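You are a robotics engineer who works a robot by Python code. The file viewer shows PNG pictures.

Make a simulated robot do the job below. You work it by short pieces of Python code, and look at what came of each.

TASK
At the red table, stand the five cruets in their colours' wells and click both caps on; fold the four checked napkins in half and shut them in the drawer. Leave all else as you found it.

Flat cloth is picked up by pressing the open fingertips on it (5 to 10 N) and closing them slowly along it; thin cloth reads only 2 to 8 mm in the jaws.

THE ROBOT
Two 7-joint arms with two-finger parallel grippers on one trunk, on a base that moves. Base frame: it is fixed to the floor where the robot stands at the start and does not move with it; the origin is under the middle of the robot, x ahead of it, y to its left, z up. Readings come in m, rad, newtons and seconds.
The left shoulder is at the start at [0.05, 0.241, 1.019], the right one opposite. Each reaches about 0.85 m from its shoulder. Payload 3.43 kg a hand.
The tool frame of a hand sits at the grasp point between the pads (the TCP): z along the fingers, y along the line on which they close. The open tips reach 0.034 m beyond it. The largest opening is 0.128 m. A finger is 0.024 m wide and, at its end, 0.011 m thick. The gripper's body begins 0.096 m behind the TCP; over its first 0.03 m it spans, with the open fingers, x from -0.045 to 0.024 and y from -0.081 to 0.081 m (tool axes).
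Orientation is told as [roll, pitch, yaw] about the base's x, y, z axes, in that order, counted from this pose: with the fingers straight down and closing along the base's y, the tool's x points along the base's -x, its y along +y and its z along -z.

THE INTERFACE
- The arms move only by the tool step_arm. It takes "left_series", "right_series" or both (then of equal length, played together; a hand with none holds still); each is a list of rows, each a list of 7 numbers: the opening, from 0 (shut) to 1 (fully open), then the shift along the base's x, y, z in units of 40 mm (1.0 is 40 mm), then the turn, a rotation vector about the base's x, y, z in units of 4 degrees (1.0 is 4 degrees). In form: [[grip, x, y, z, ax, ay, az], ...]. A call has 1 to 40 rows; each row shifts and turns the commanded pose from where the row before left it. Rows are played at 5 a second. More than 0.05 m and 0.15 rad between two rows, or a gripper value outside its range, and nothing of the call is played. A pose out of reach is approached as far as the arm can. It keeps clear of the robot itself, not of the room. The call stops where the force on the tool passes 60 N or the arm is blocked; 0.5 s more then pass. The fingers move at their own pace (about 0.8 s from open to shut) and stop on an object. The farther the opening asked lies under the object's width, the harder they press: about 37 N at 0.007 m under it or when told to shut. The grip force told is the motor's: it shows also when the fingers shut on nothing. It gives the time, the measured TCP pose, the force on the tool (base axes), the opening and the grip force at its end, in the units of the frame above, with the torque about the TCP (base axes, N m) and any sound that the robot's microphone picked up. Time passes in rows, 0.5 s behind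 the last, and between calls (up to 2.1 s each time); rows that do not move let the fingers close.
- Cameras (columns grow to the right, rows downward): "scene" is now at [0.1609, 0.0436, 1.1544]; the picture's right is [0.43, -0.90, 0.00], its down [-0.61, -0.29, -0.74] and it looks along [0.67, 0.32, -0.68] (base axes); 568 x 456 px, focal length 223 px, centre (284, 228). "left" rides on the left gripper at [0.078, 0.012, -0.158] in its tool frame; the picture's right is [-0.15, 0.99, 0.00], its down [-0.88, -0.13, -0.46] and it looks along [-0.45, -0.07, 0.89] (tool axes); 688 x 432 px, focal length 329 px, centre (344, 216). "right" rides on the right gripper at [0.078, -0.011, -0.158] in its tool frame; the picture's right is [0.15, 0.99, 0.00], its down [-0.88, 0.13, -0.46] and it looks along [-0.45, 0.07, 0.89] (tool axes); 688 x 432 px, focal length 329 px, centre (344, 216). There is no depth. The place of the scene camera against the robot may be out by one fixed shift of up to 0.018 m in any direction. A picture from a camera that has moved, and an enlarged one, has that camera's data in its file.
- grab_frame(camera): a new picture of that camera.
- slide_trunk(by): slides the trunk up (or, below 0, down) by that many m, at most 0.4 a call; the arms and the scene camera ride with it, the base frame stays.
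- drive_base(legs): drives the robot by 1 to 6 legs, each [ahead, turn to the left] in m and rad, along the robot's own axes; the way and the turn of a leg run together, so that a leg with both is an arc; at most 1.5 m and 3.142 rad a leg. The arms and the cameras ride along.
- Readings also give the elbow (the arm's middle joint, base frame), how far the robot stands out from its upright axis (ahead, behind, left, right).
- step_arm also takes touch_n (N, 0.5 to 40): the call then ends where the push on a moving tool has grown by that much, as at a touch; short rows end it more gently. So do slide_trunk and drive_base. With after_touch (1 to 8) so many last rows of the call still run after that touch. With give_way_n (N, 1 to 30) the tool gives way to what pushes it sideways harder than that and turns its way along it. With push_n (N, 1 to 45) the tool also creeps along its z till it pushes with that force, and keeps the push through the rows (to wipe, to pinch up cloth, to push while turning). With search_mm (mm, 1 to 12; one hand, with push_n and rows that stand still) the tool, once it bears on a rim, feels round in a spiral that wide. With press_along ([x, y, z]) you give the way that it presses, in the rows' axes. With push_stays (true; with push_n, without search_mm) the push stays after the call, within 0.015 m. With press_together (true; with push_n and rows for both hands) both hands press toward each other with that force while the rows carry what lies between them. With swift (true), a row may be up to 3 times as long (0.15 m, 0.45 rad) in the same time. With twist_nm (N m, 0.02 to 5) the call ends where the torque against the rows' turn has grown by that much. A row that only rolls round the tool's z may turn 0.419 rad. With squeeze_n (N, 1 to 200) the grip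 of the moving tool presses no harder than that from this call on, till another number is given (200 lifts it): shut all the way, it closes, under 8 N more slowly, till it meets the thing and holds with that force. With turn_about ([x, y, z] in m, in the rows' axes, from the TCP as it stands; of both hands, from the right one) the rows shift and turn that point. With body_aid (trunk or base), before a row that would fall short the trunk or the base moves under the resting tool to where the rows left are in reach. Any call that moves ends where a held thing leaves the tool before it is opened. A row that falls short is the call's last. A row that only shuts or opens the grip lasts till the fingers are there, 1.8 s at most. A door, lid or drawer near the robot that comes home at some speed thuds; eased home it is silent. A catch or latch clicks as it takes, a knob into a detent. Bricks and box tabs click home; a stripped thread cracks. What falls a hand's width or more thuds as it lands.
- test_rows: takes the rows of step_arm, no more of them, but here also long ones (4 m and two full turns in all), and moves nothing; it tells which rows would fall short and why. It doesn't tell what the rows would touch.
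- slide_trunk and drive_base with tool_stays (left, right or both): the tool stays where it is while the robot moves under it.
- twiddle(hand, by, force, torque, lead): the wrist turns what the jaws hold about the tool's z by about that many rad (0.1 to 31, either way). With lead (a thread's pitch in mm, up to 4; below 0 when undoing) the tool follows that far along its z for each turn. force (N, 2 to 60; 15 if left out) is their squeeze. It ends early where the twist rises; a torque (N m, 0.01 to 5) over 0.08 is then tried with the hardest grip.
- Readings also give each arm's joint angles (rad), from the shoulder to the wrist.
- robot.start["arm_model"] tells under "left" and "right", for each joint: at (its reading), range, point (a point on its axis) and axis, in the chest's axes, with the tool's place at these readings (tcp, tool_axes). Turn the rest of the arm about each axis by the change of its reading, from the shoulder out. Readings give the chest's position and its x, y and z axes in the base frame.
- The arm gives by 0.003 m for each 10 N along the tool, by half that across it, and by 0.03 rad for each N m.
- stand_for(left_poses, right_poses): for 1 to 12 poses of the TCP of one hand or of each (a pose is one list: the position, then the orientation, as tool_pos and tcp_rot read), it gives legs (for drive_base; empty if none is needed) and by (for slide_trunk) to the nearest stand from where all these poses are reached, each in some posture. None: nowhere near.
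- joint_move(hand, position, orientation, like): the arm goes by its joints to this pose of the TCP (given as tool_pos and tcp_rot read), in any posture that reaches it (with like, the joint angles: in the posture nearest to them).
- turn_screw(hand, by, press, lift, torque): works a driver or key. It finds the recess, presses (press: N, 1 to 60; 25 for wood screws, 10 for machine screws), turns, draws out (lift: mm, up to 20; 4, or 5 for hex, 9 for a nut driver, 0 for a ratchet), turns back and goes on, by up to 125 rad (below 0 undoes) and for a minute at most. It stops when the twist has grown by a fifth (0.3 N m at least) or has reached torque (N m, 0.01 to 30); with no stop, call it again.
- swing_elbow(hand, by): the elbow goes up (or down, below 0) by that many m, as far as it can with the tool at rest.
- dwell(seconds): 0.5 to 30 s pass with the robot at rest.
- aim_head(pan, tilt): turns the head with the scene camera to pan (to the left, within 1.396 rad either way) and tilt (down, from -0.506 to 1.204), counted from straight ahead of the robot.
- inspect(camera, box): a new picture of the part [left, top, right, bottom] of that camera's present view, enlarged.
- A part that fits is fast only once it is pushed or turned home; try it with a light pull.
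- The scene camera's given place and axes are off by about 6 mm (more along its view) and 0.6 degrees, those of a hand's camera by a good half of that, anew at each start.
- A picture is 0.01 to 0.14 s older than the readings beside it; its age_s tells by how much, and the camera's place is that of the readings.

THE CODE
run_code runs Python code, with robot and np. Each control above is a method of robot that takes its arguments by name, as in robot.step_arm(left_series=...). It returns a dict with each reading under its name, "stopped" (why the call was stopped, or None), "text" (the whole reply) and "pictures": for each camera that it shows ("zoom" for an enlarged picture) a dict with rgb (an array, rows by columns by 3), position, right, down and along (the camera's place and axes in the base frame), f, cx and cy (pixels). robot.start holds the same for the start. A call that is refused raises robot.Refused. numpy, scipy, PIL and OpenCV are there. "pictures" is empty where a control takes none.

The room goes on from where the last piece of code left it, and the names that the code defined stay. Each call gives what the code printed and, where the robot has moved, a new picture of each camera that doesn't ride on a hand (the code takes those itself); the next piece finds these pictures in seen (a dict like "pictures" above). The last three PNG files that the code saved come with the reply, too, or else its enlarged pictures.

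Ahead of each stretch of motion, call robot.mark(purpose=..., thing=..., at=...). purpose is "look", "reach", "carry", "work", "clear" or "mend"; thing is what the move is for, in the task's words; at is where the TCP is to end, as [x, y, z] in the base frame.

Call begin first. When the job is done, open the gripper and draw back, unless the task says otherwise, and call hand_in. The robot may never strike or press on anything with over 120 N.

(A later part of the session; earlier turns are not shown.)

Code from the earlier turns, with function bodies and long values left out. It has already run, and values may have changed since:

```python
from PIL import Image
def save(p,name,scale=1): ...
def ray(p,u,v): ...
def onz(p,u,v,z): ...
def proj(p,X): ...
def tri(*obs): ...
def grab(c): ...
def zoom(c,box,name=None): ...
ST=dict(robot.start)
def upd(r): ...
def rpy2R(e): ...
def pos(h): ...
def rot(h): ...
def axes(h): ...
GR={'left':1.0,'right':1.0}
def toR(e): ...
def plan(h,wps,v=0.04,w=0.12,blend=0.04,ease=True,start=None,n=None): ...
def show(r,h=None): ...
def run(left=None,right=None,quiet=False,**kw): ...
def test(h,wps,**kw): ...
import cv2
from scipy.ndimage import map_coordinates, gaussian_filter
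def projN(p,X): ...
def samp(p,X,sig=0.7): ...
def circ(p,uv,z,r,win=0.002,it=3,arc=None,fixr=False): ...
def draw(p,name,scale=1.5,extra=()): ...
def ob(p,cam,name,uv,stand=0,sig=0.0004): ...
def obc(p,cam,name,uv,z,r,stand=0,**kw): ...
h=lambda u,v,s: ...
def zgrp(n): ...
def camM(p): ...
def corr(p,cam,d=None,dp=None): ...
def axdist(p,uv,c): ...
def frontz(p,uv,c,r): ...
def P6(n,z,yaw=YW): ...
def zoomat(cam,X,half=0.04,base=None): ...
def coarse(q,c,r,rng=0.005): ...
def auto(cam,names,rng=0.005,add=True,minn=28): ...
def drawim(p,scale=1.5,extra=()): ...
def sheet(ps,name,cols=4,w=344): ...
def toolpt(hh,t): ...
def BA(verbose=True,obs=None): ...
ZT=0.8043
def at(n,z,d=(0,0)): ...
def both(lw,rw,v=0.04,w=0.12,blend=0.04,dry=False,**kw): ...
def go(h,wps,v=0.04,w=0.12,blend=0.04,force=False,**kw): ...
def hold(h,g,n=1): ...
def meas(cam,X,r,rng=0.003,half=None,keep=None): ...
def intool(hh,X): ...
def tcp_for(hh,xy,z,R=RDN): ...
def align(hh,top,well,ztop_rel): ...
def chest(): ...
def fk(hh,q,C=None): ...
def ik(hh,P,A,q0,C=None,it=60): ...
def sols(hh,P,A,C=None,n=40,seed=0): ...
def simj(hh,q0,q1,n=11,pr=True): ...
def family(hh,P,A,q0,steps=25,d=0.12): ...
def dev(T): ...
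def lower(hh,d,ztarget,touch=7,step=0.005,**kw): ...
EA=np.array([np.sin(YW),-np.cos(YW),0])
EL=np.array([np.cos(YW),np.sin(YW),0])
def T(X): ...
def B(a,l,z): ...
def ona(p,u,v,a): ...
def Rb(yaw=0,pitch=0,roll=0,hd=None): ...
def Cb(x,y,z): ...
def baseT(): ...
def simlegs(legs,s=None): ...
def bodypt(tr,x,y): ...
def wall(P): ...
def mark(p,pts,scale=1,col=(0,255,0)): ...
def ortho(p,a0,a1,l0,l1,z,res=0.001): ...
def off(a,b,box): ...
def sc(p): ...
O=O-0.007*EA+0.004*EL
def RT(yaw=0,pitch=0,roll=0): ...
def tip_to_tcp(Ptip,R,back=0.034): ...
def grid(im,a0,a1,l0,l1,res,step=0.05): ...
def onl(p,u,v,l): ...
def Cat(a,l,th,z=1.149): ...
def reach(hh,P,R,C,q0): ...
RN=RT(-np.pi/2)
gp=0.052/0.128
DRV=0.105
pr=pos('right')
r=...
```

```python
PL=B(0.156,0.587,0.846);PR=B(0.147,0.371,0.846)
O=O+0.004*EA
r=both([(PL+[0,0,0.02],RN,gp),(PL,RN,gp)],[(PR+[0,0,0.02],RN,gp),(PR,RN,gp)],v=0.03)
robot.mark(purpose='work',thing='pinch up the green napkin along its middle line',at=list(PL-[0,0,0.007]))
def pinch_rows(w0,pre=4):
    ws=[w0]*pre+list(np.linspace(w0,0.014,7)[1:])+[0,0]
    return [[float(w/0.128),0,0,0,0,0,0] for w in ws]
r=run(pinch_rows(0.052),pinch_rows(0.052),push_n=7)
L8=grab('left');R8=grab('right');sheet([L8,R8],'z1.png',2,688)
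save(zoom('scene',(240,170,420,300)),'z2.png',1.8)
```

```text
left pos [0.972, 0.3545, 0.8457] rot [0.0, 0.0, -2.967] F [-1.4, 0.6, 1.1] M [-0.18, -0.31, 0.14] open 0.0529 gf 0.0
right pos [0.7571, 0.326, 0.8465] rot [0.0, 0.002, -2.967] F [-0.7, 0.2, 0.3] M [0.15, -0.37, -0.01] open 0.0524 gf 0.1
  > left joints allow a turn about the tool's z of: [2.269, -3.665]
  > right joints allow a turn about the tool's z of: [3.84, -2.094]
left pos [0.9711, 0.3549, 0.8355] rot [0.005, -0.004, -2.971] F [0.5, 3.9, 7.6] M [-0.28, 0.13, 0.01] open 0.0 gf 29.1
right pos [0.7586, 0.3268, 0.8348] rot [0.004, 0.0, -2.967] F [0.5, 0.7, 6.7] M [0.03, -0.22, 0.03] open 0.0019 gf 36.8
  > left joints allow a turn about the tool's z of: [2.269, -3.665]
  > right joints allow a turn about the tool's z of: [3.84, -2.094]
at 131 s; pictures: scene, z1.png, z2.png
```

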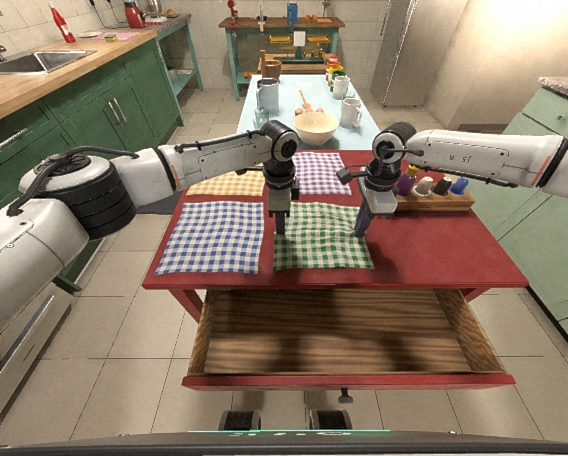

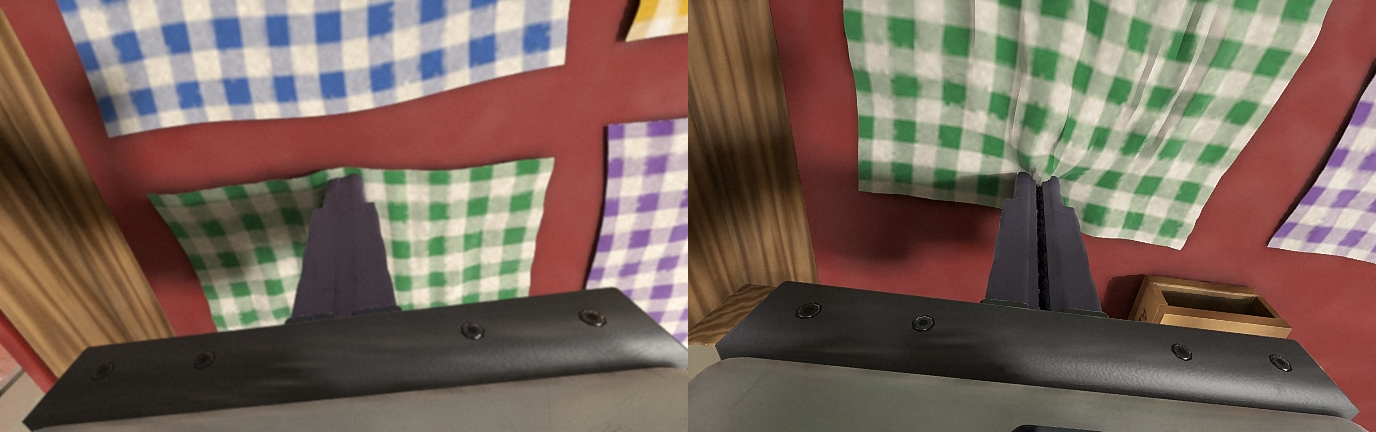

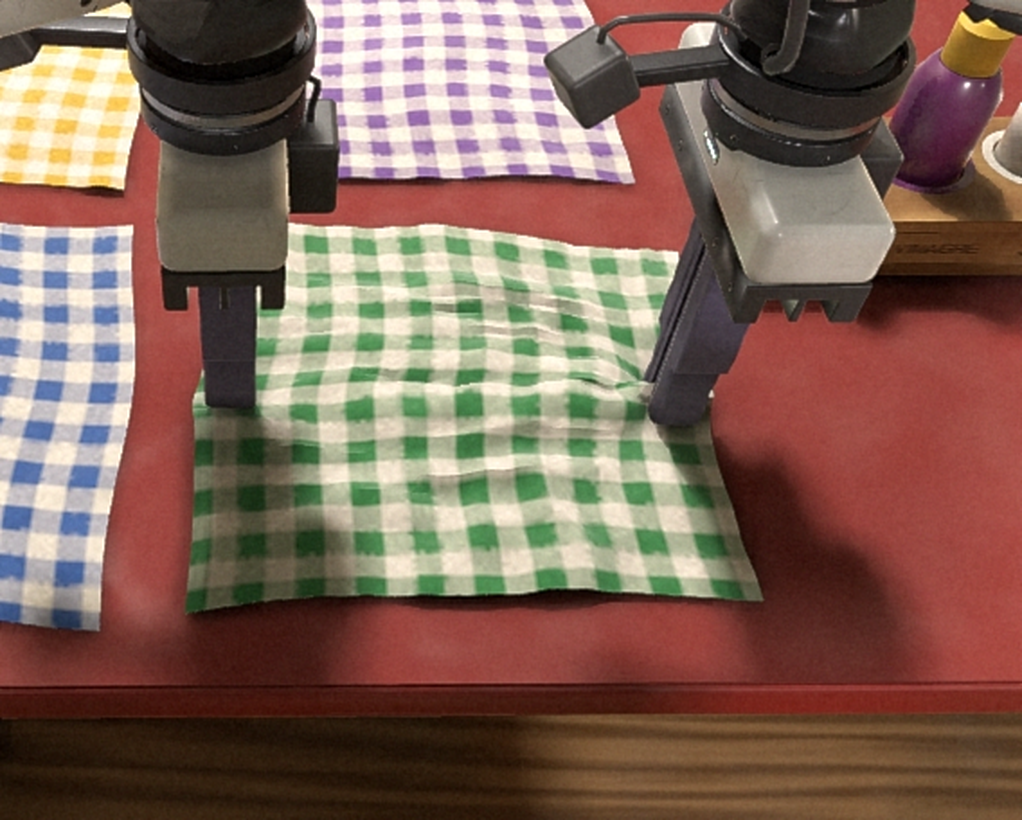

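```python
a=zoomat('left',toolpt('left',(0,0,0.03)),half=0.04);b=zoomat('right',toolpt('right',(0,0,0.03)),half=0.04)
sheet([a,b],'z1.png',2,688)
box=(-0.03,0.32,0.31,0.66)
Sx=zoom('scene',(240,170,420,300))
sheet([Image.fromarray(grid(ortho(p,*box,ZT+0.002,0.0005),*box,0.0005)) for p in(corr(L8,'left'),sc(Sx))],'z2.png',2,700)
print(T(pos('left')),T(pos('right')))
```

```text
[0.15135515 0.5865973  0.8355    ] [0.14267046 0.37242345 0.8348    ]
at 131 s; pictures: z1.png, z2.png
```

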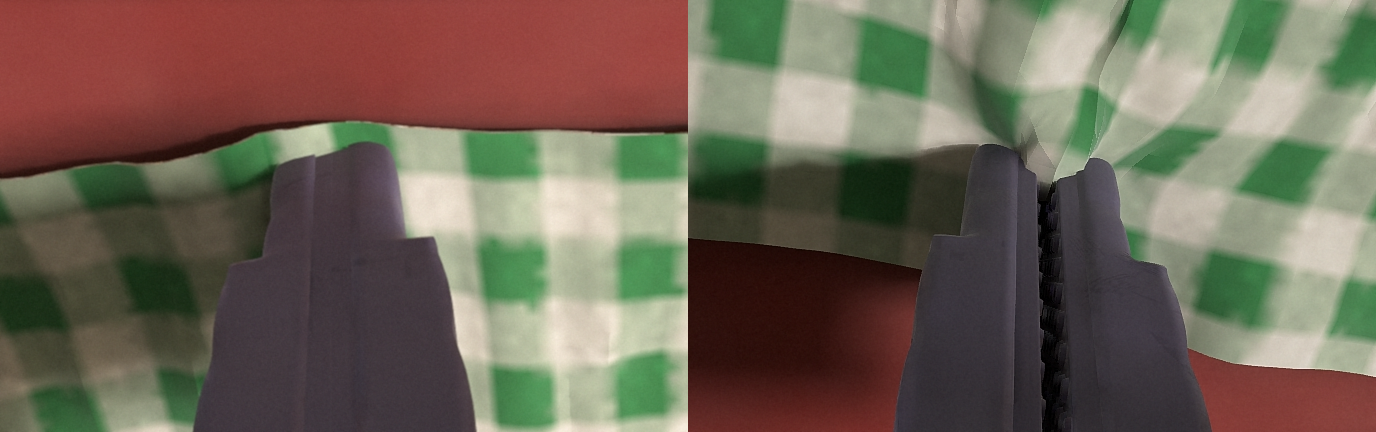

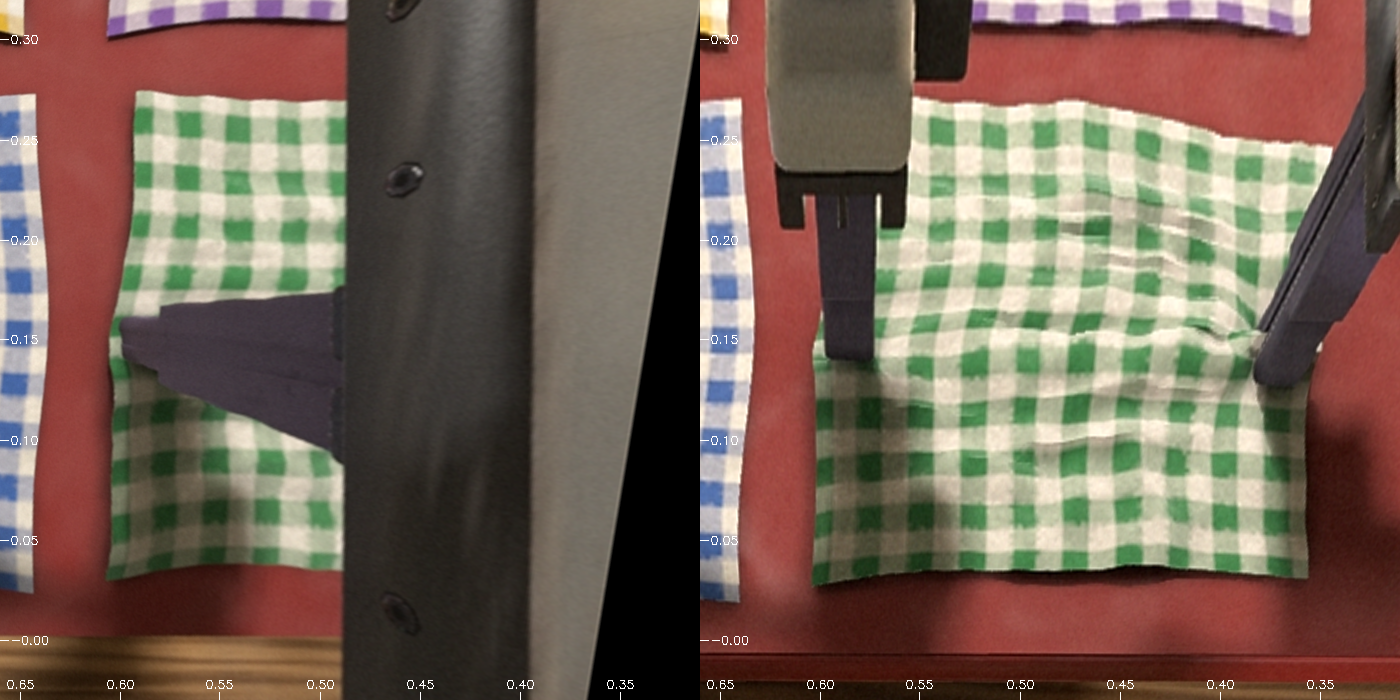

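```python
robot.mark(purpose='mend',thing='left pinch on the green napkin',at=list(B(0.152,0.584,0.836)))
d=-EL*0.0025
r=run(left=[[0.0,0,0,0.009/0.04,0,0,0],[gp,float(d[0]/0.04),float(d[1]/0.04),0,0,0,0],[gp,0,0,0,0,0,0]])
r=run(left=hold('left',gp,6),push_n=8)
a=zoomat('left',toolpt('left',(0,0,0.03)),half=0.04)
print(ST['right_contact_force'],ST['right_opening'])
save(a,'z1.png')
```

```text
left pos [0.9689, 0.3547, 0.8404] rot [0.003, -0.002, -2.971] F [0.7, -0.9, 0.8] M [0.16, 0.15, -0.05] open 0.0519 gf 0.1
  > left joints allow a turn about the tool's z of: [2.269, -3.665]
left pos [0.9694, 0.3546, 0.8355] rot [0.003, -0.004, -2.971] F [0.0, 0.9, 7.3] M [-0.1, -0.05, 0.16] open 0.0517 gf 0.0
  > left joints allow a turn about the tool's z of: [2.269, -3.665]
[0.2, 1.2, 7.0] 0.0019
at 134 s; pictures: scene, z1.png
```

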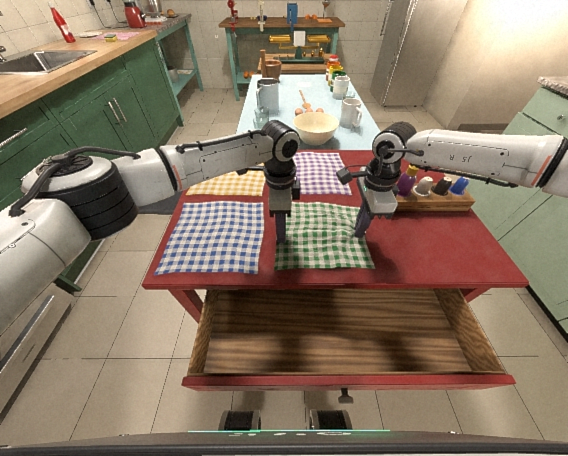

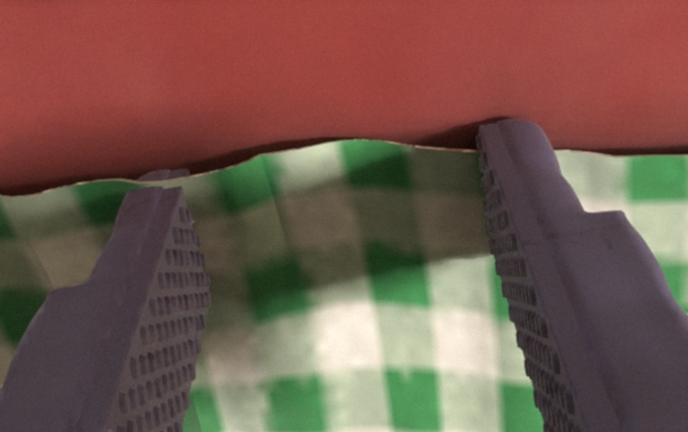

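```python
r=run(left=pinch_rows(0.052,pre=0),push_n=8)
a=zoomat('left',toolpt('left',(0,0,0.03)),half=0.04)
sheet([a,grab('left')],'z1.png',2,688)
save(zoom('scene',(240,170,420,300)),'z2.png',1.5)
```

```text
left pos [0.9689, 0.3539, 0.8355] rot [0.007, -0.007, -2.972] F [-1.1, -1.8, 7.5] M [-0.1, -0.03, 0.07] open 0.004 gf 6.0
  > left joints allow a turn about the tool's z of: [2.269, -3.665]
at 142 s; pictures: scene, z1.png, z2.png
```

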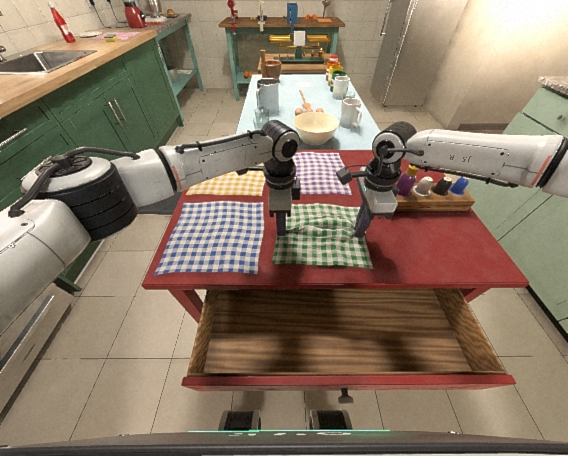

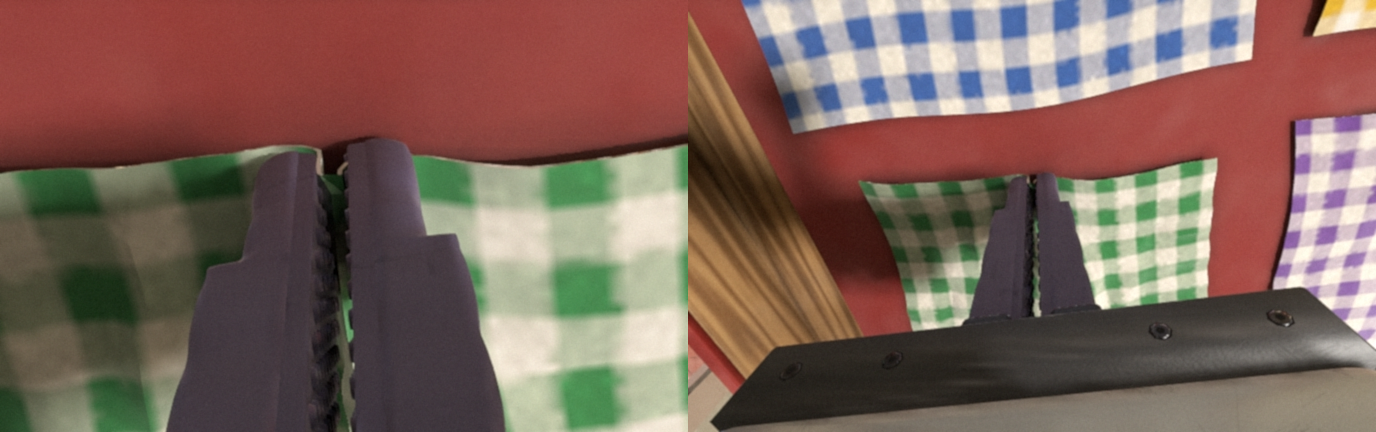

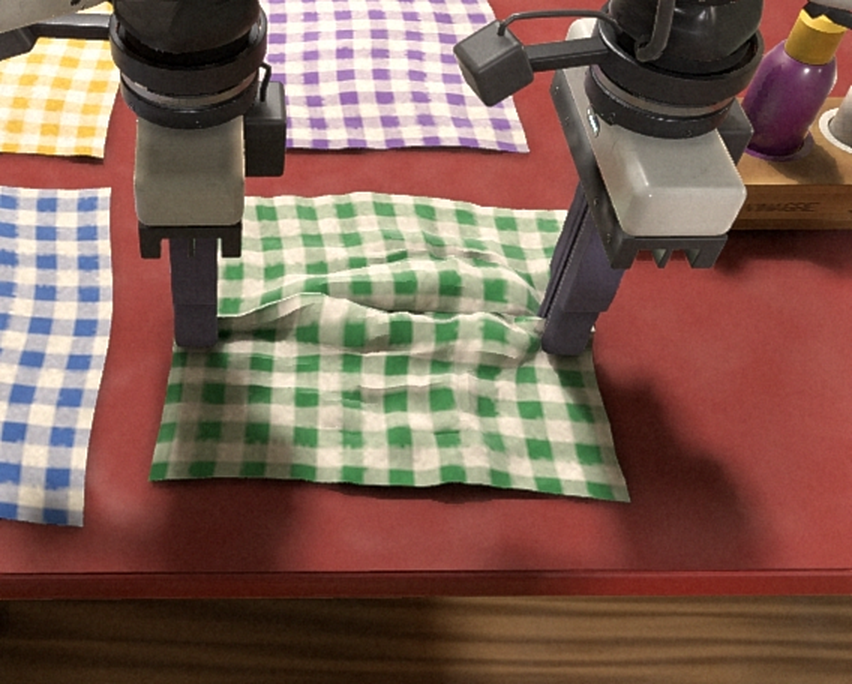

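```python
r=run(left=hold('left',0.0,2))
robot.mark(purpose='work',thing='fold the green napkin by lifting its middle line',at=list(B(0.13,0.585,0.975)))
def rel(hh,dl): 
    t=T(pos(hh));return t
tl=T(pos('left'));tr_=T(pos('right'));print(tl,tr_)
r=both([(B(tl[0],tl[1]+0.002,0.88),RN),(B(0.13,tl[1]+0.003,0.98),RN)],[(B(tr_[0],tr_[1]-0.001,0.88),RN),(B(0.13,tr_[1]-0.001,0.98),RN)],v=0.018)
L9=grab('left');R9=grab('right');sheet([L9,R9],'z1.png',2,688)
save(zoom('scene',(240,130,420,280)),'z2.png',1.8)
```

```text
left pos [0.9689, 0.3539, 0.8355] rot [0.007, -0.007, -2.972] F [-1.3, -2.1, 7.4] M [-0.05, -0.05, 0.07] open 0.004 gf 5.8
  > left joints allow a turn about the tool's z of: [2.269, -3.665]
[0.15196385 0.58425861 0.8355    ] [0.14275187 0.37230781 0.8348    ]
left pos [0.9677, 0.3766, 0.9761] rot [-0.009, 0.007, -2.965] F [-0.6, 0.1, -1.2] M [-0.11, -0.04, -0.15] open 0.0019 gf 36.5
right pos [0.7543, 0.3386, 0.9758] rot [-0.007, 0.0, -2.969] F [-0.4, -0.4, 0.0] M [0.03, -0.19, -0.08] open 0.0019 gf 36.7
  > left joints allow a turn about the tool's z of: [2.443, -3.491]
  > right joints allow a turn about the tool's z of: [3.84, -2.094]
at 146 s; pictures: scene, z1.png, z2.png
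```

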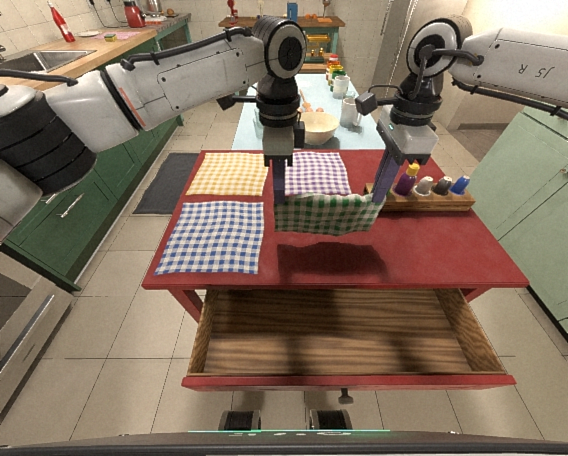

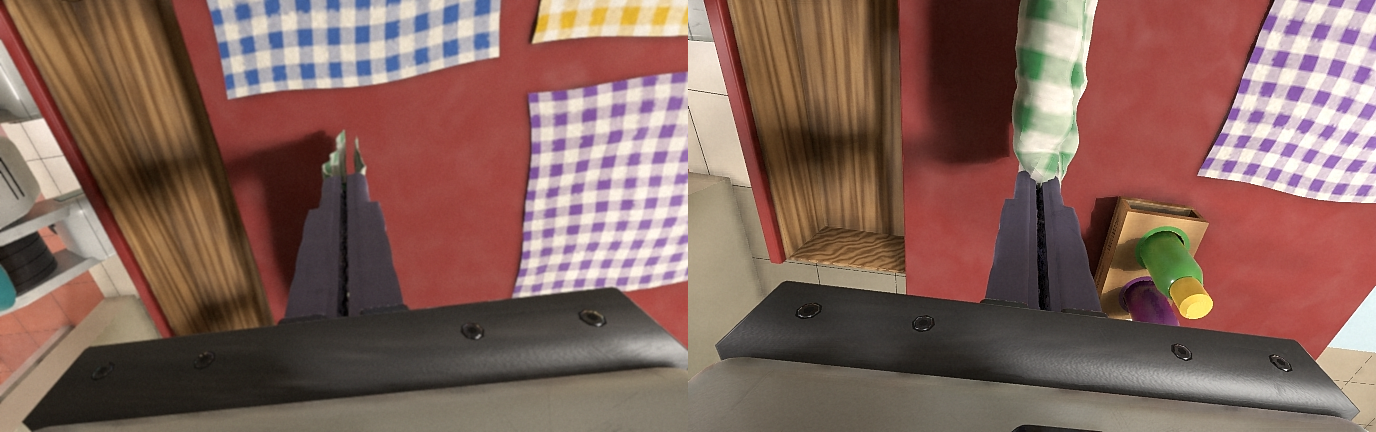

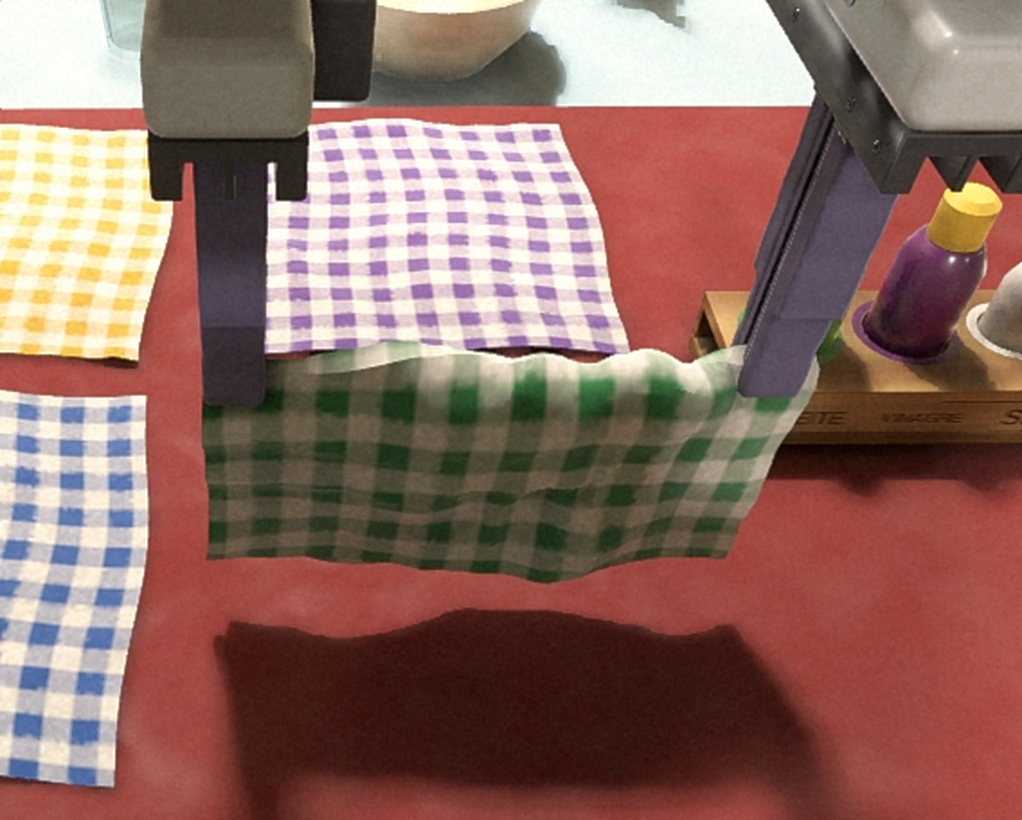

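```python
Sx=zoom('scene',(240,130,420,280));QX=sc(Sx)
print('bottom',[ona(QX,*h(u,v,1.8),0.122).round(3) for u,v in((207,558),(550,582),(727,557))],'tips',ona(QX,*h(235,404,1.8),0.118).round(3))
Sd=sc(zoom('scene',(185,280,520,400)));QR9=corr(R9,'right');QL9=corr(L9,'left')
def ncc(a,b):
    a=cv2.cvtColor(a,cv2.COLOR_RGB2GRAY).astype(float);b=cv2.cvtColor(b,cv2.COLOR_RGB2GRAY).astype(float)
    a=gaussian_filter(a,1)-gaussian_filter(a,8);b=gaussian_filter(b,1)-gaussian_filter(b,8);return (a*b).sum()/np.sqrt((a*a).sum()*(b*b).sum())
for q,bx in((QR9,(-0.16,-0.07,0.2,0.42)),(QL9,(-0.16,-0.07,0.45,0.65))):
    zs=np.arange(0.66,0.71,0.002);s=[ncc(ortho(Sd,*bx,z),ortho(q,*bx,z)) for z in zs];print('floor z',zs[int(np.argmax(s))].round(3),round(max(s),2))
box=(-0.25,0.05,0.1,0.8)
sheet([Image.fromarray(grid(ortho(p,*box,0.685,0.001),*box,0.001)) for p in(Sd,QR9)],'z1.png',1,900)
```

```text
bottom [array([0.122, 0.601, 0.839]), array([0.122, 0.435, 0.819]), array([0.122, 0.354, 0.837])] tips [0.118 0.585 0.942]
floor z 0.676 0.96
floor z 0.676 0.96
at 146 s; pictures: z1.png
```

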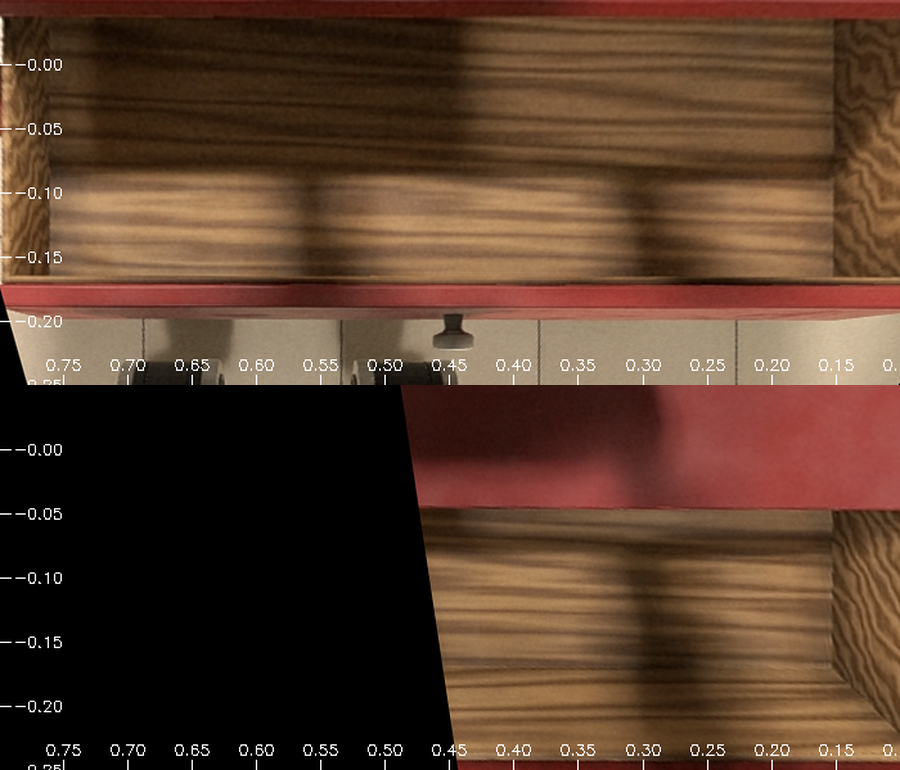

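```python
ZF=0.677
def lay_wps(l,dz=0.0,aend=-0.136):
    return [(B(-0.019,l,0.832+dz),RN),(B(-0.030,l,0.813+dz),RN),(B(-0.075,l,0.785+dz),RN),(B(aend+0.012,l,0.74+dz),RN),(B(aend,l,0.722+dz),RN)]
tl=T(pos('left'));tr_=T(pos('right'));SEP=tl[1]-tr_[1];print(tl,tr_,SEP)
for lL in(0.455,0.47):
    both([(B(-0.022,lL,0.975),RN)]+lay_wps(lL),[(B(-0.022,lL-SEP,0.975),RN)]+lay_wps(lL-SEP),v=0.025,blend=0.02,dry=True)
```

```text
[0.12939342 0.58696149 0.9761    ] [0.13030862 0.37020651 0.9758    ] 0.2167549824316587
every row is in reach
every row is in reach
at 146 s; pictures: scene
```

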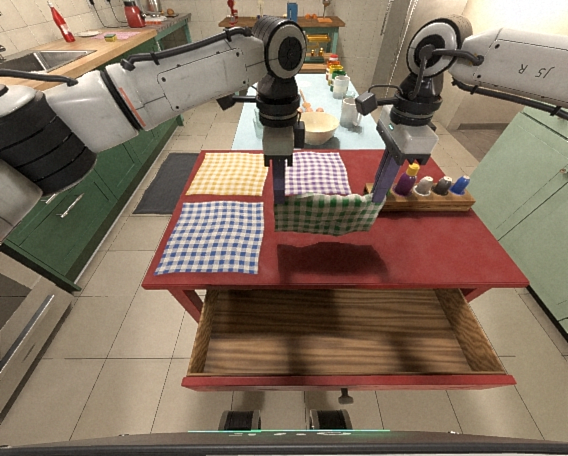

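```python
def chain(hh,segs):
    """segs: list of (wps,v,blend,n)"""
    st=(pos(hh),rot(hh),GR[hh]);rows=[]
    for wps,v,bl,n in segs:
        rows+=plan(hh,wps,v=v,blend=bl,start=st,n=n)
        g=[w[2] for w in wps if len(w)>2 and w[2] is not None]
        st=(np.array(wps[-1][0]),toR(wps[-1][1]),g[-1] if g else st[2])
    return rows
def both2(ls,rs,dry=False,**kw):
    """ls, rs: lists of (wps,v,blend); segments are timed together"""
    sl=(pos('left'),rot('left'),GR['left']);sr=(pos('right'),rot('right'),GR['right']);L=[];R=[]
    for (lw,v,bl),(rw,_,_) in zip(ls,rs):
        n=max(len(plan('left',lw,v=v,blend=bl,start=sl)),len(plan('right',rw,v=v,blend=bl,start=sr)))
        L+=plan('left',lw,v=v,blend=bl,start=sl,n=n);R+=plan('right',rw,v=v,blend=bl,start=sr,n=n)
        sl=(np.array(lw[-1][0]),toR(lw[-1][1]),L[-1][0]);sr=(np.array(rw[-1][0]),toR(rw[-1][1]),R[-1][0])
    t=robot.test_rows(left_series=L,right_series=R)
    if dry or 'every row is in reach' not in t['text']: print(len(L),t['text']);return None
    return run(L,R,**kw)
def lay_segs(l,dz=0.0,zc=0.975,aend=-0.136):
    w=lay_wps(l,dz,aend)
    return [([(B(-0.021,l,zc),RN),w[0]],0.027,0.02),(w[1:],0.016,0.02)]
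lL=0.447
robot.mark(purpose='carry',thing='folded green napkin into the drawer',at=list(B(-0.136,lL,0.722)))
r=both2(lay_segs(lL),lay_segs(lL-SEP))
L9=grab('left');R9=grab('right');sheet([L9,R9],'z1.png',2,688)
save(zoom('scene',(290,270,500,400)),'z2.png',1.8)
```

```text
left pos [0.7847, 0.6147, 0.7225] rot [0.005, -0.005, -2.965] F [0.2, 0.0, 3.7] M [0.03, 0.18, 0.01] open 0.0019 gf 36.8
right pos [0.5707, 0.5763, 0.723] rot [0.004, 0.002, -2.969] F [0.1, -0.9, 2.5] M [0.11, -0.26, 0.04] open 0.0019 gf 37.2
  > left joints allow a turn about the tool's z of: [2.967, -3.142]
  > right joints allow a turn about the tool's z of: [3.491, -2.443]
at 152 s; pictures: scene, z1.png, z2.png
```

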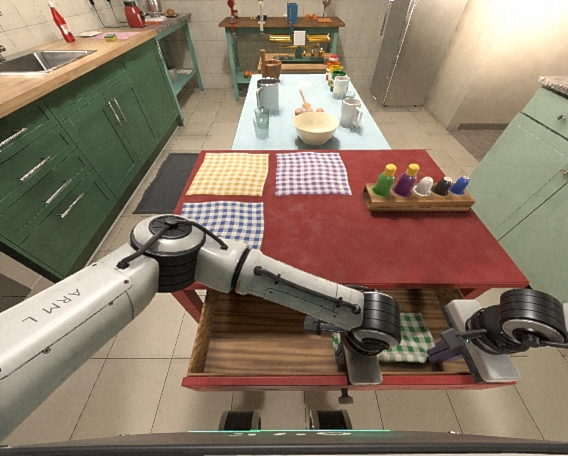

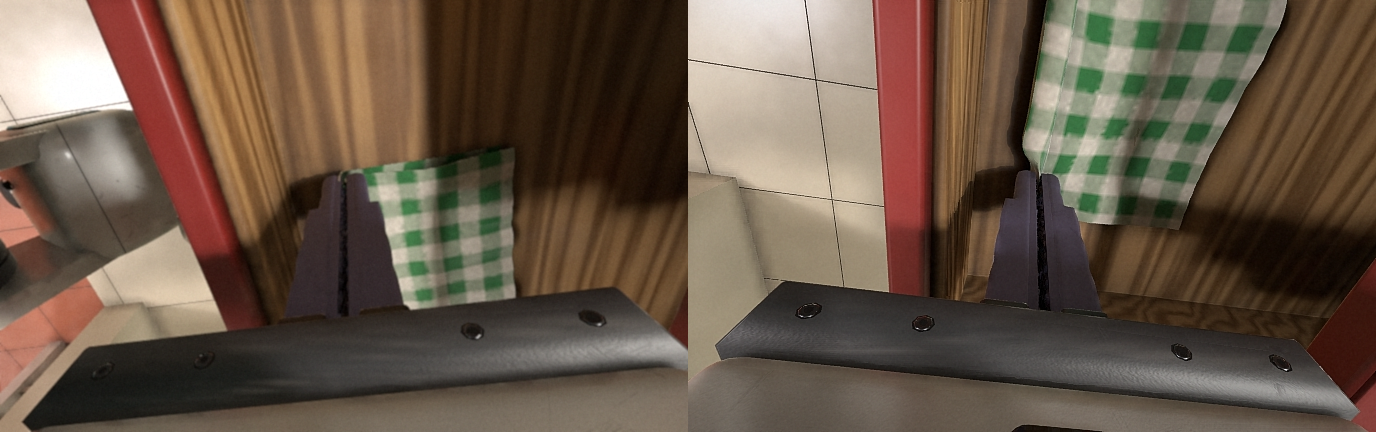

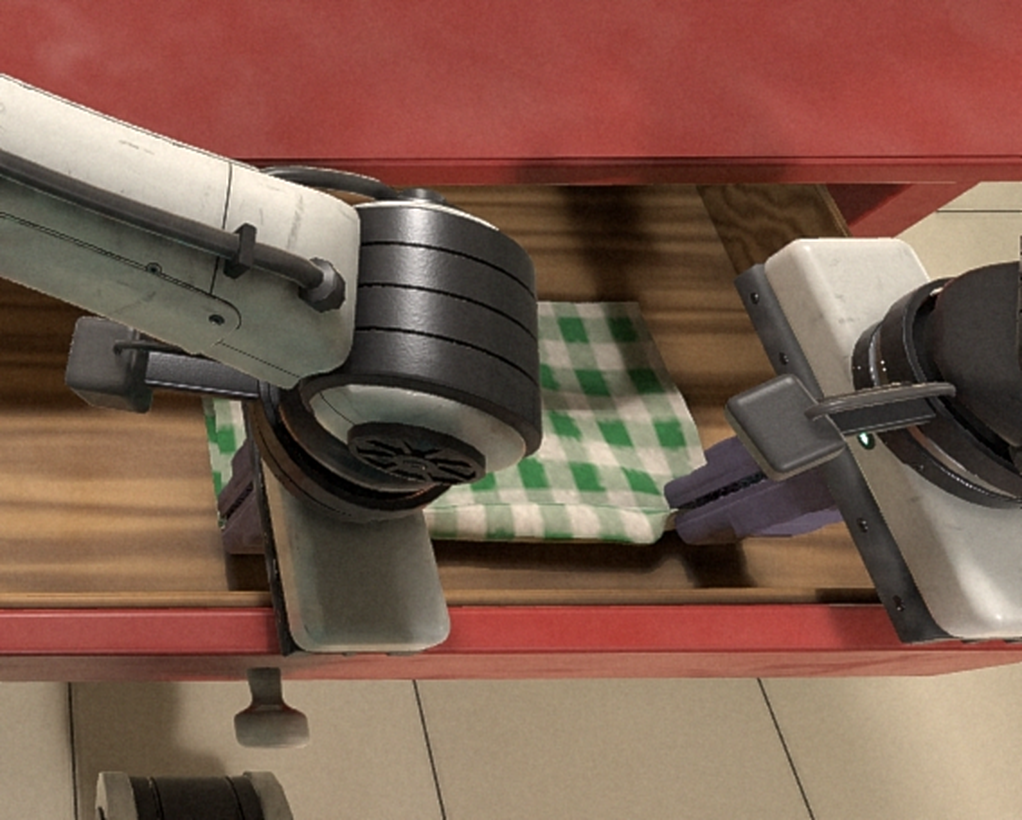

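```python
robot.mark(purpose='clear',thing='folded green napkin in the drawer',at=list(B(-0.11,lL,0.80)))
go_=0.022/0.128
r=run(hold('left',go_),hold('right',go_),quiet=True)
tl=T(pos('left'));tr_=T(pos('right'))
r=both([(B(tl[0],tl[1],0.75),RN,go_),(B(-0.115,tl[1],0.80),RN,go_)],[(B(tr_[0],tr_[1],0.75),RN,go_),(B(-0.115,tr_[1],0.80),RN,go_)],v=0.025,blend=0.02)
L9=grab('left');R9=grab('right');sheet([L9,R9],'z1.png',2,688)
for a in(0.10,0.125,0.147):
    both([(B(-0.08,0.50,0.90),RN,gp),(B(a,0.868,0.91),RN,gp),(B(0.147,0.868,0.846),RN,gp)],[(B(-0.08,0.285,0.90),RN,gp),(B(a,0.655,0.91),RN,gp),(B(0.147,0.655,0.83),RN,gp)],dry=True)
```

```text
left pos [0.7885, 0.5932, 0.8009] rot [-0.004, 0.002, -2.972] F [-0.3, 0.3, 0.1] M [-0.16, -0.02, -0.06] open 0.0221 gf 0.1
right pos [0.574, 0.557, 0.8003] rot [0.002, 0.004, -2.969] F [-0.5, -0.5, 0.5] M [0.07, -0.18, -0.03] open 0.0221 gf 0.0
  > left joints allow a turn about the tool's z of: [3.142, -2.967]
  > right joints allow a turn about the tool's z of: [3.665, -2.269]
every row is in reach
every row is in reach
every row is in reach
at 154 s; pictures: scene, z1.png
```

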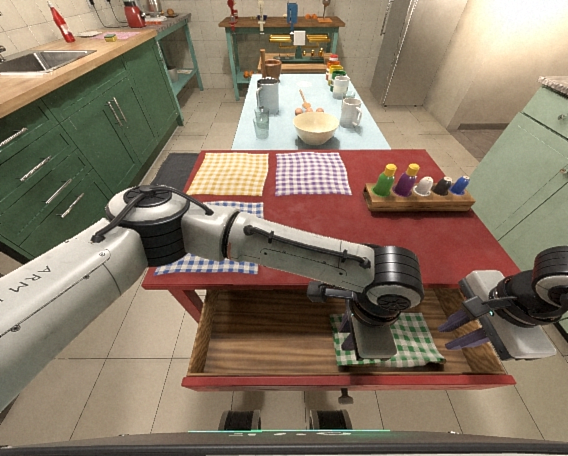

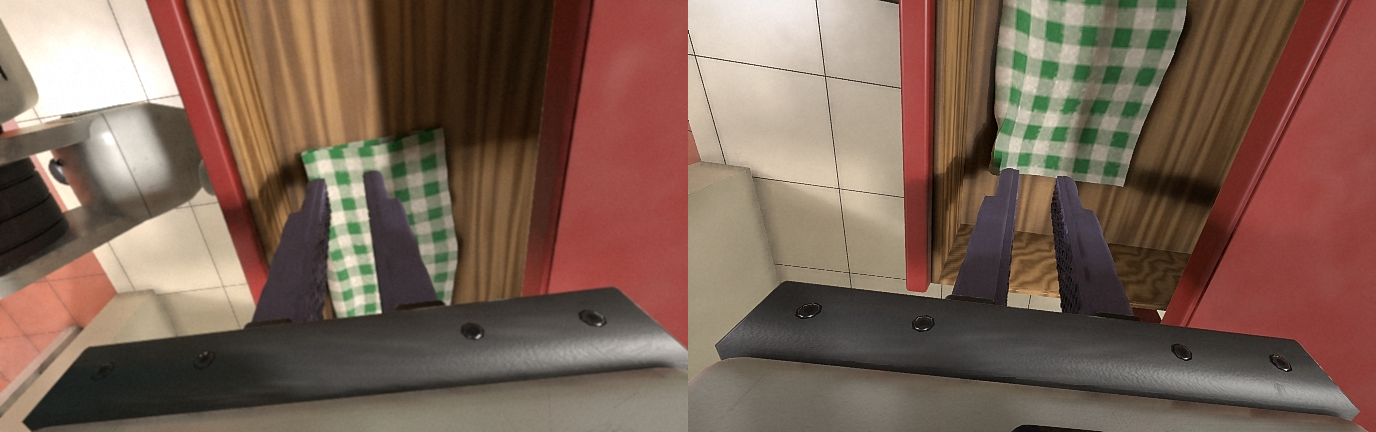

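```python
robot.mark(purpose='reach',thing='blue napkin, both ends of its middle line',at=list(B(0.147,0.868,0.836)))
r=both([(B(-0.085,0.50,0.90),RN,gp),(B(0.145,0.868,0.915),RN,gp)],[(B(-0.085,0.285,0.90),RN,gp),(B(0.145,0.655,0.915),RN,gp)],v=0.04,blend=0.05)
def napview(box,name='z1.png',z=ZT+0.002):
    L=grab('left');R=grab('right')
    sheet([Image.fromarray(grid(ortho(corr(p,c),*box,z,0.0005),*box,0.0005)) for p,c in((L,'left'),(R,'right'))],name,2,700)
    return L,R
L10,R10=napview((-0.03,0.32,0.59,0.94))
Sg=zoom('scene',(310,290,470,385));box=(-0.2,0.03,0.14,0.52);Image.fromarray(grid(ortho(sc(Sg),*box,0.682,0.0005),*box,0.0005)).save('z2.png')
```

```text
left pos [1.248, 0.4091, 0.9139] rot [-0.002, -0.005, -2.965] F [-0.2, -0.9, 0.3] M [-0.04, -0.06, 0.07] open 0.0525 gf 0.1
right pos [1.0373, 0.3728, 0.9151] rot [-0.005, -0.004, -2.969] F [-0.7, 1.4, -0.1] M [-0.32, -0.3, -0.01] open 0.0517 gf 0.0
  > left joints allow a turn about the tool's z of: [1.92, -3.84]
  > right joints allow a turn about the tool's z of: [3.665, -2.269]
at 158 s; pictures: scene, z1.png, z2.png
```

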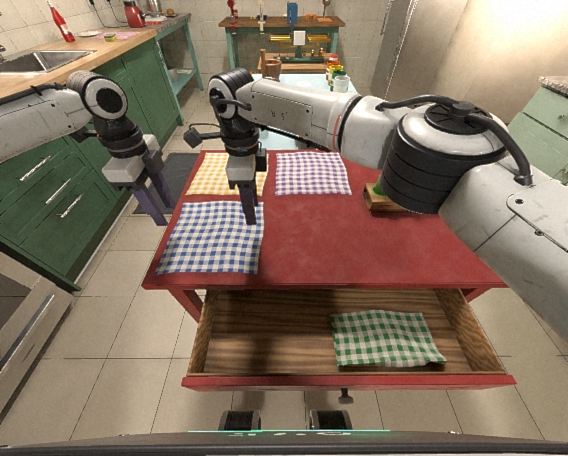

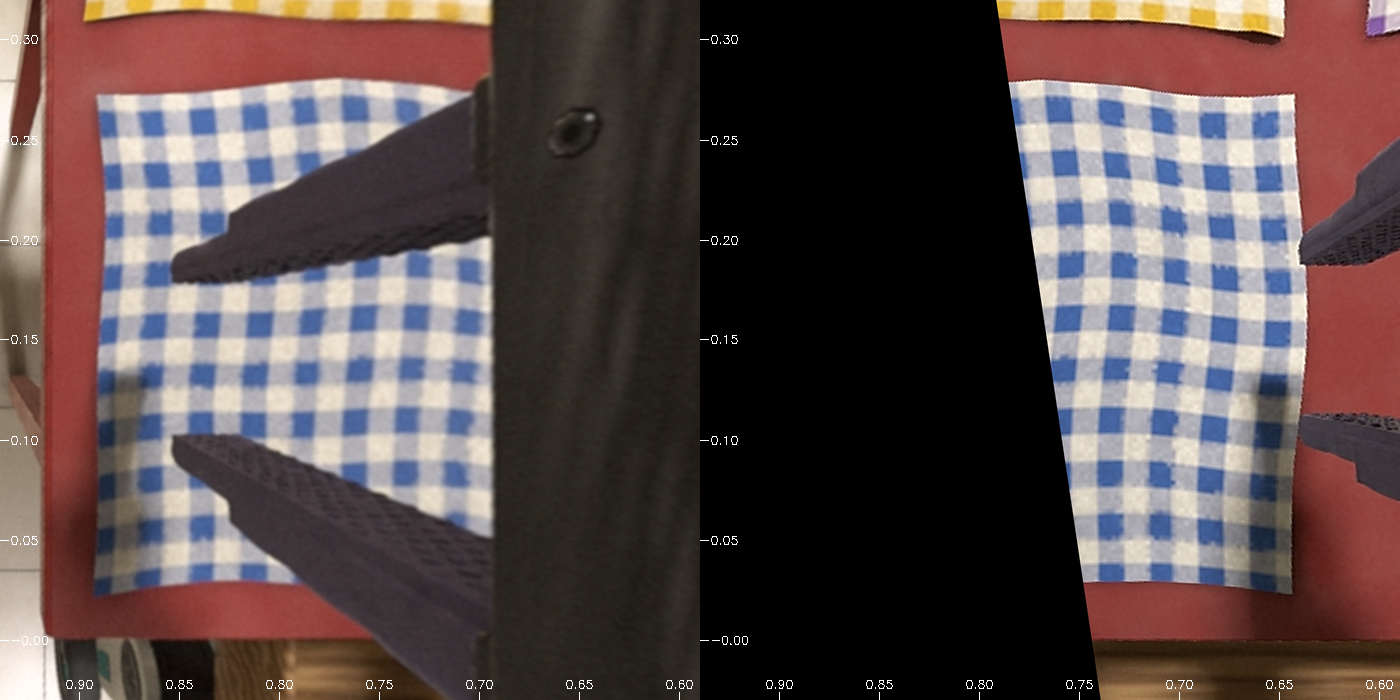

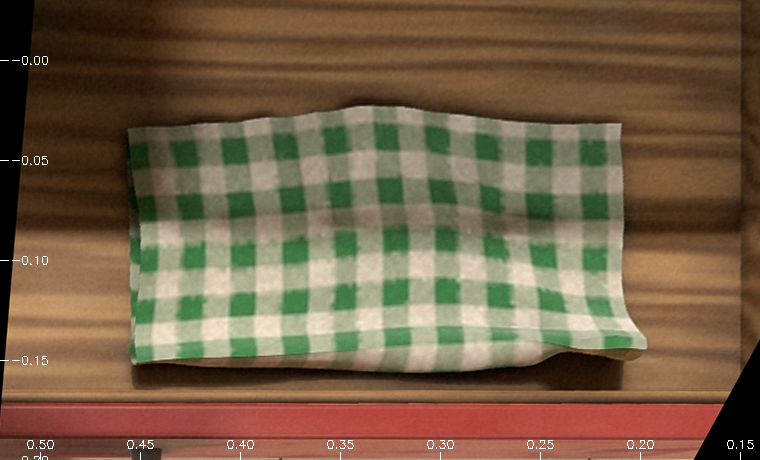

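```python
def pinch(pl,pr,name,RL=None,RR=None,push=8):
    RL=RL or RN;RR=RR or RN
    PL=B(*pl,0.842);PR=B(*pr,0.842)
    r=both([(PL+[0,0,0.02],RL,gp),(PL,RL,gp)],[(PR+[0,0,0.02],RR,gp),(PR,RR,gp)],v=0.03,quiet=True)
    if r is None: return None
    robot.mark(purpose='work',thing='pinch up the %s napkin along its middle line'%name,at=list(PL-[0,0,0.007]))
    r=run(hold('left',gp,6),hold('right',gp,6),push_n=push)
    r=run(pinch_rows(0.052,0),pinch_rows(0.052,0),push_n=push)
    a=zoomat('left',toolpt('left',(0,0,0.03)),half=0.04);b=zoomat('right',toolpt('right',(0,0,0.03)),half=0.04)
    sheet([a,b],'z1.png',2,600)
    return r
r=pinch((0.1475,0.875),(0.148,0.653),'blue')
save(zoom('scene',(130,170,300,300)),'z2.png',1.5)
```

```text
left pos [1.2541, 0.4084, 0.8355] rot [0.002, -0.003, -2.972] F [0.2, 2.2, 8.6] M [-0.23, -0.05, 0.18] open 0.0516 gf 0.7
right pos [1.0356, 0.3691, 0.8349] rot [0.003, -0.002, -2.979] F [-1.5, -1.4, 8.3] M [0.33, -0.41, 0.1] open 0.0517 gf 0.0
  > left joints allow a turn about the tool's z of: [1.92, -4.014]
  > right joints allow a turn about the tool's z of: [3.665, -2.269]
left pos [1.2538, 0.4078, 0.8356] rot [0.003, -0.003, -2.969] F [-1.7, 1.5, 9.5] M [-0.15, 0.01, 0.03] open 0.0019 gf 37.2
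right pos [1.0362, 0.3697, 0.8348] rot [0.0, 0.003, -2.978] F [-0.6, 2.1, 7.3] M [0.06, -0.13, -0.12] open 0.0019 gf 36.6
  > left joints allow a turn about the tool's z of: [1.92, -4.014]
  > right joints allow a turn about the tool's z of: [3.665, -2.269]
at 165 s; pictures: scene, z1.png, z2.png
```

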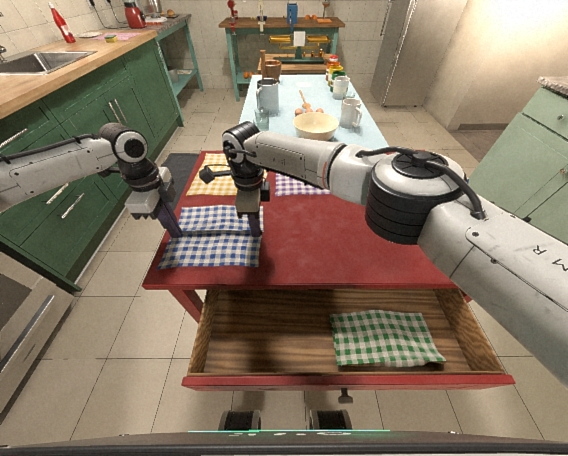

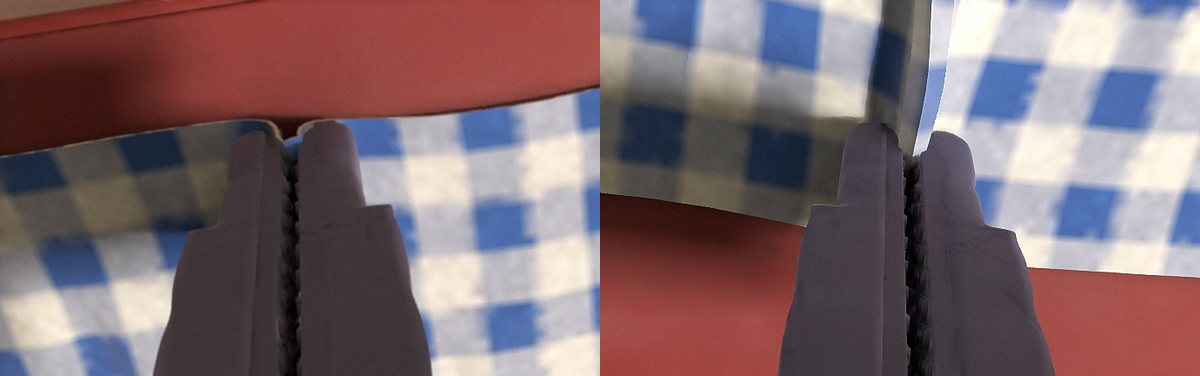

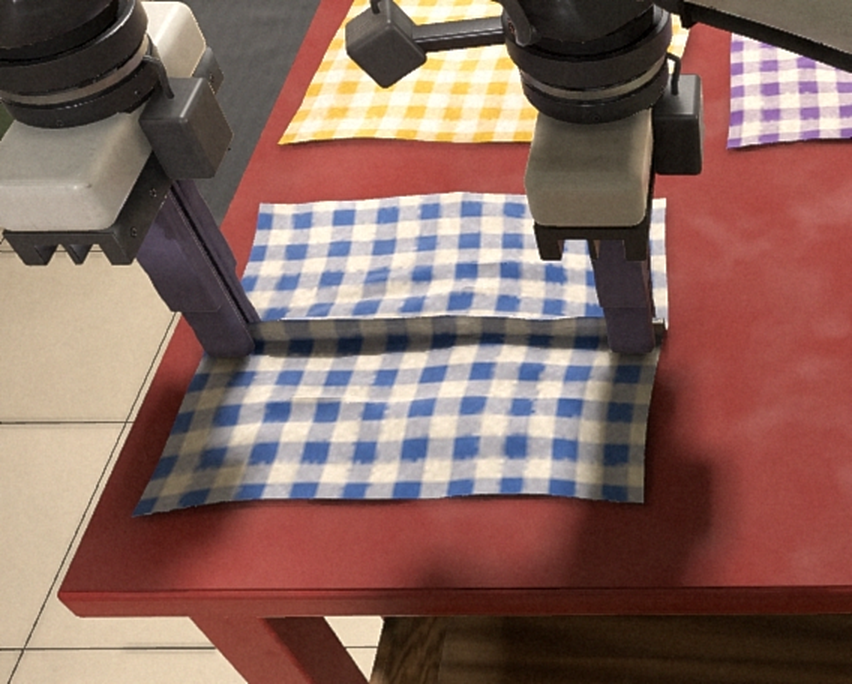

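```python
def lift(name,a_to=0.125,dl=0.0):
    robot.mark(purpose='work',thing='fold the %s napkin by lifting its middle line'%name,at=list(pos('left')+[0,0,0.14]))
    tl=T(pos('left'));tr_=T(pos('right'));sep=np.hypot(*(tl-tr_)[:2])+0.002;m=(tl+tr_)/2
    r=both([(B(tl[0],tl[1]+0.001,0.885),RN),(B(a_to,m[1]+sep/2+dl,0.984),RN)],[(B(tr_[0],tr_[1]-0.001,0.885),RN),(B(a_to,m[1]-sep/2+dl,0.984),RN)],v=0.02)
    return r,sep
r,SEP=lift('blue',0.115,-0.02)
Sx=zoom('scene',(110,130,310,290));save(Sx,'z2.png',1.5)
L9=grab('left');R9=grab('right');sheet([L9,R9],'z1.png',2,600)
print(SEP)
both2(lay_segs(0.718),lay_segs(0.718-SEP),dry=True)
```

```text
left pos [1.2294, 0.4375, 0.9794] rot [0.002, 0.002, -2.97] F [-3.1, -0.3, -0.5] M [-0.06, -0.02, -0.16] open 0.0019 gf 36.6
right pos [1.0103, 0.3979, 0.9812] rot [0.005, 0.0, -2.969] F [1.8, 1.7, -0.4] M [-0.02, -0.29, -0.16] open 0.0019 gf 36.8
  > left joints allow a turn about the tool's z of: [2.094, -3.84]
  > right joints allow a turn about the tool's z of: [3.491, -2.443]
0.22291032117128448
26 every row is in reach
at 168 s; pictures: scene, z2.png, z1.png
```

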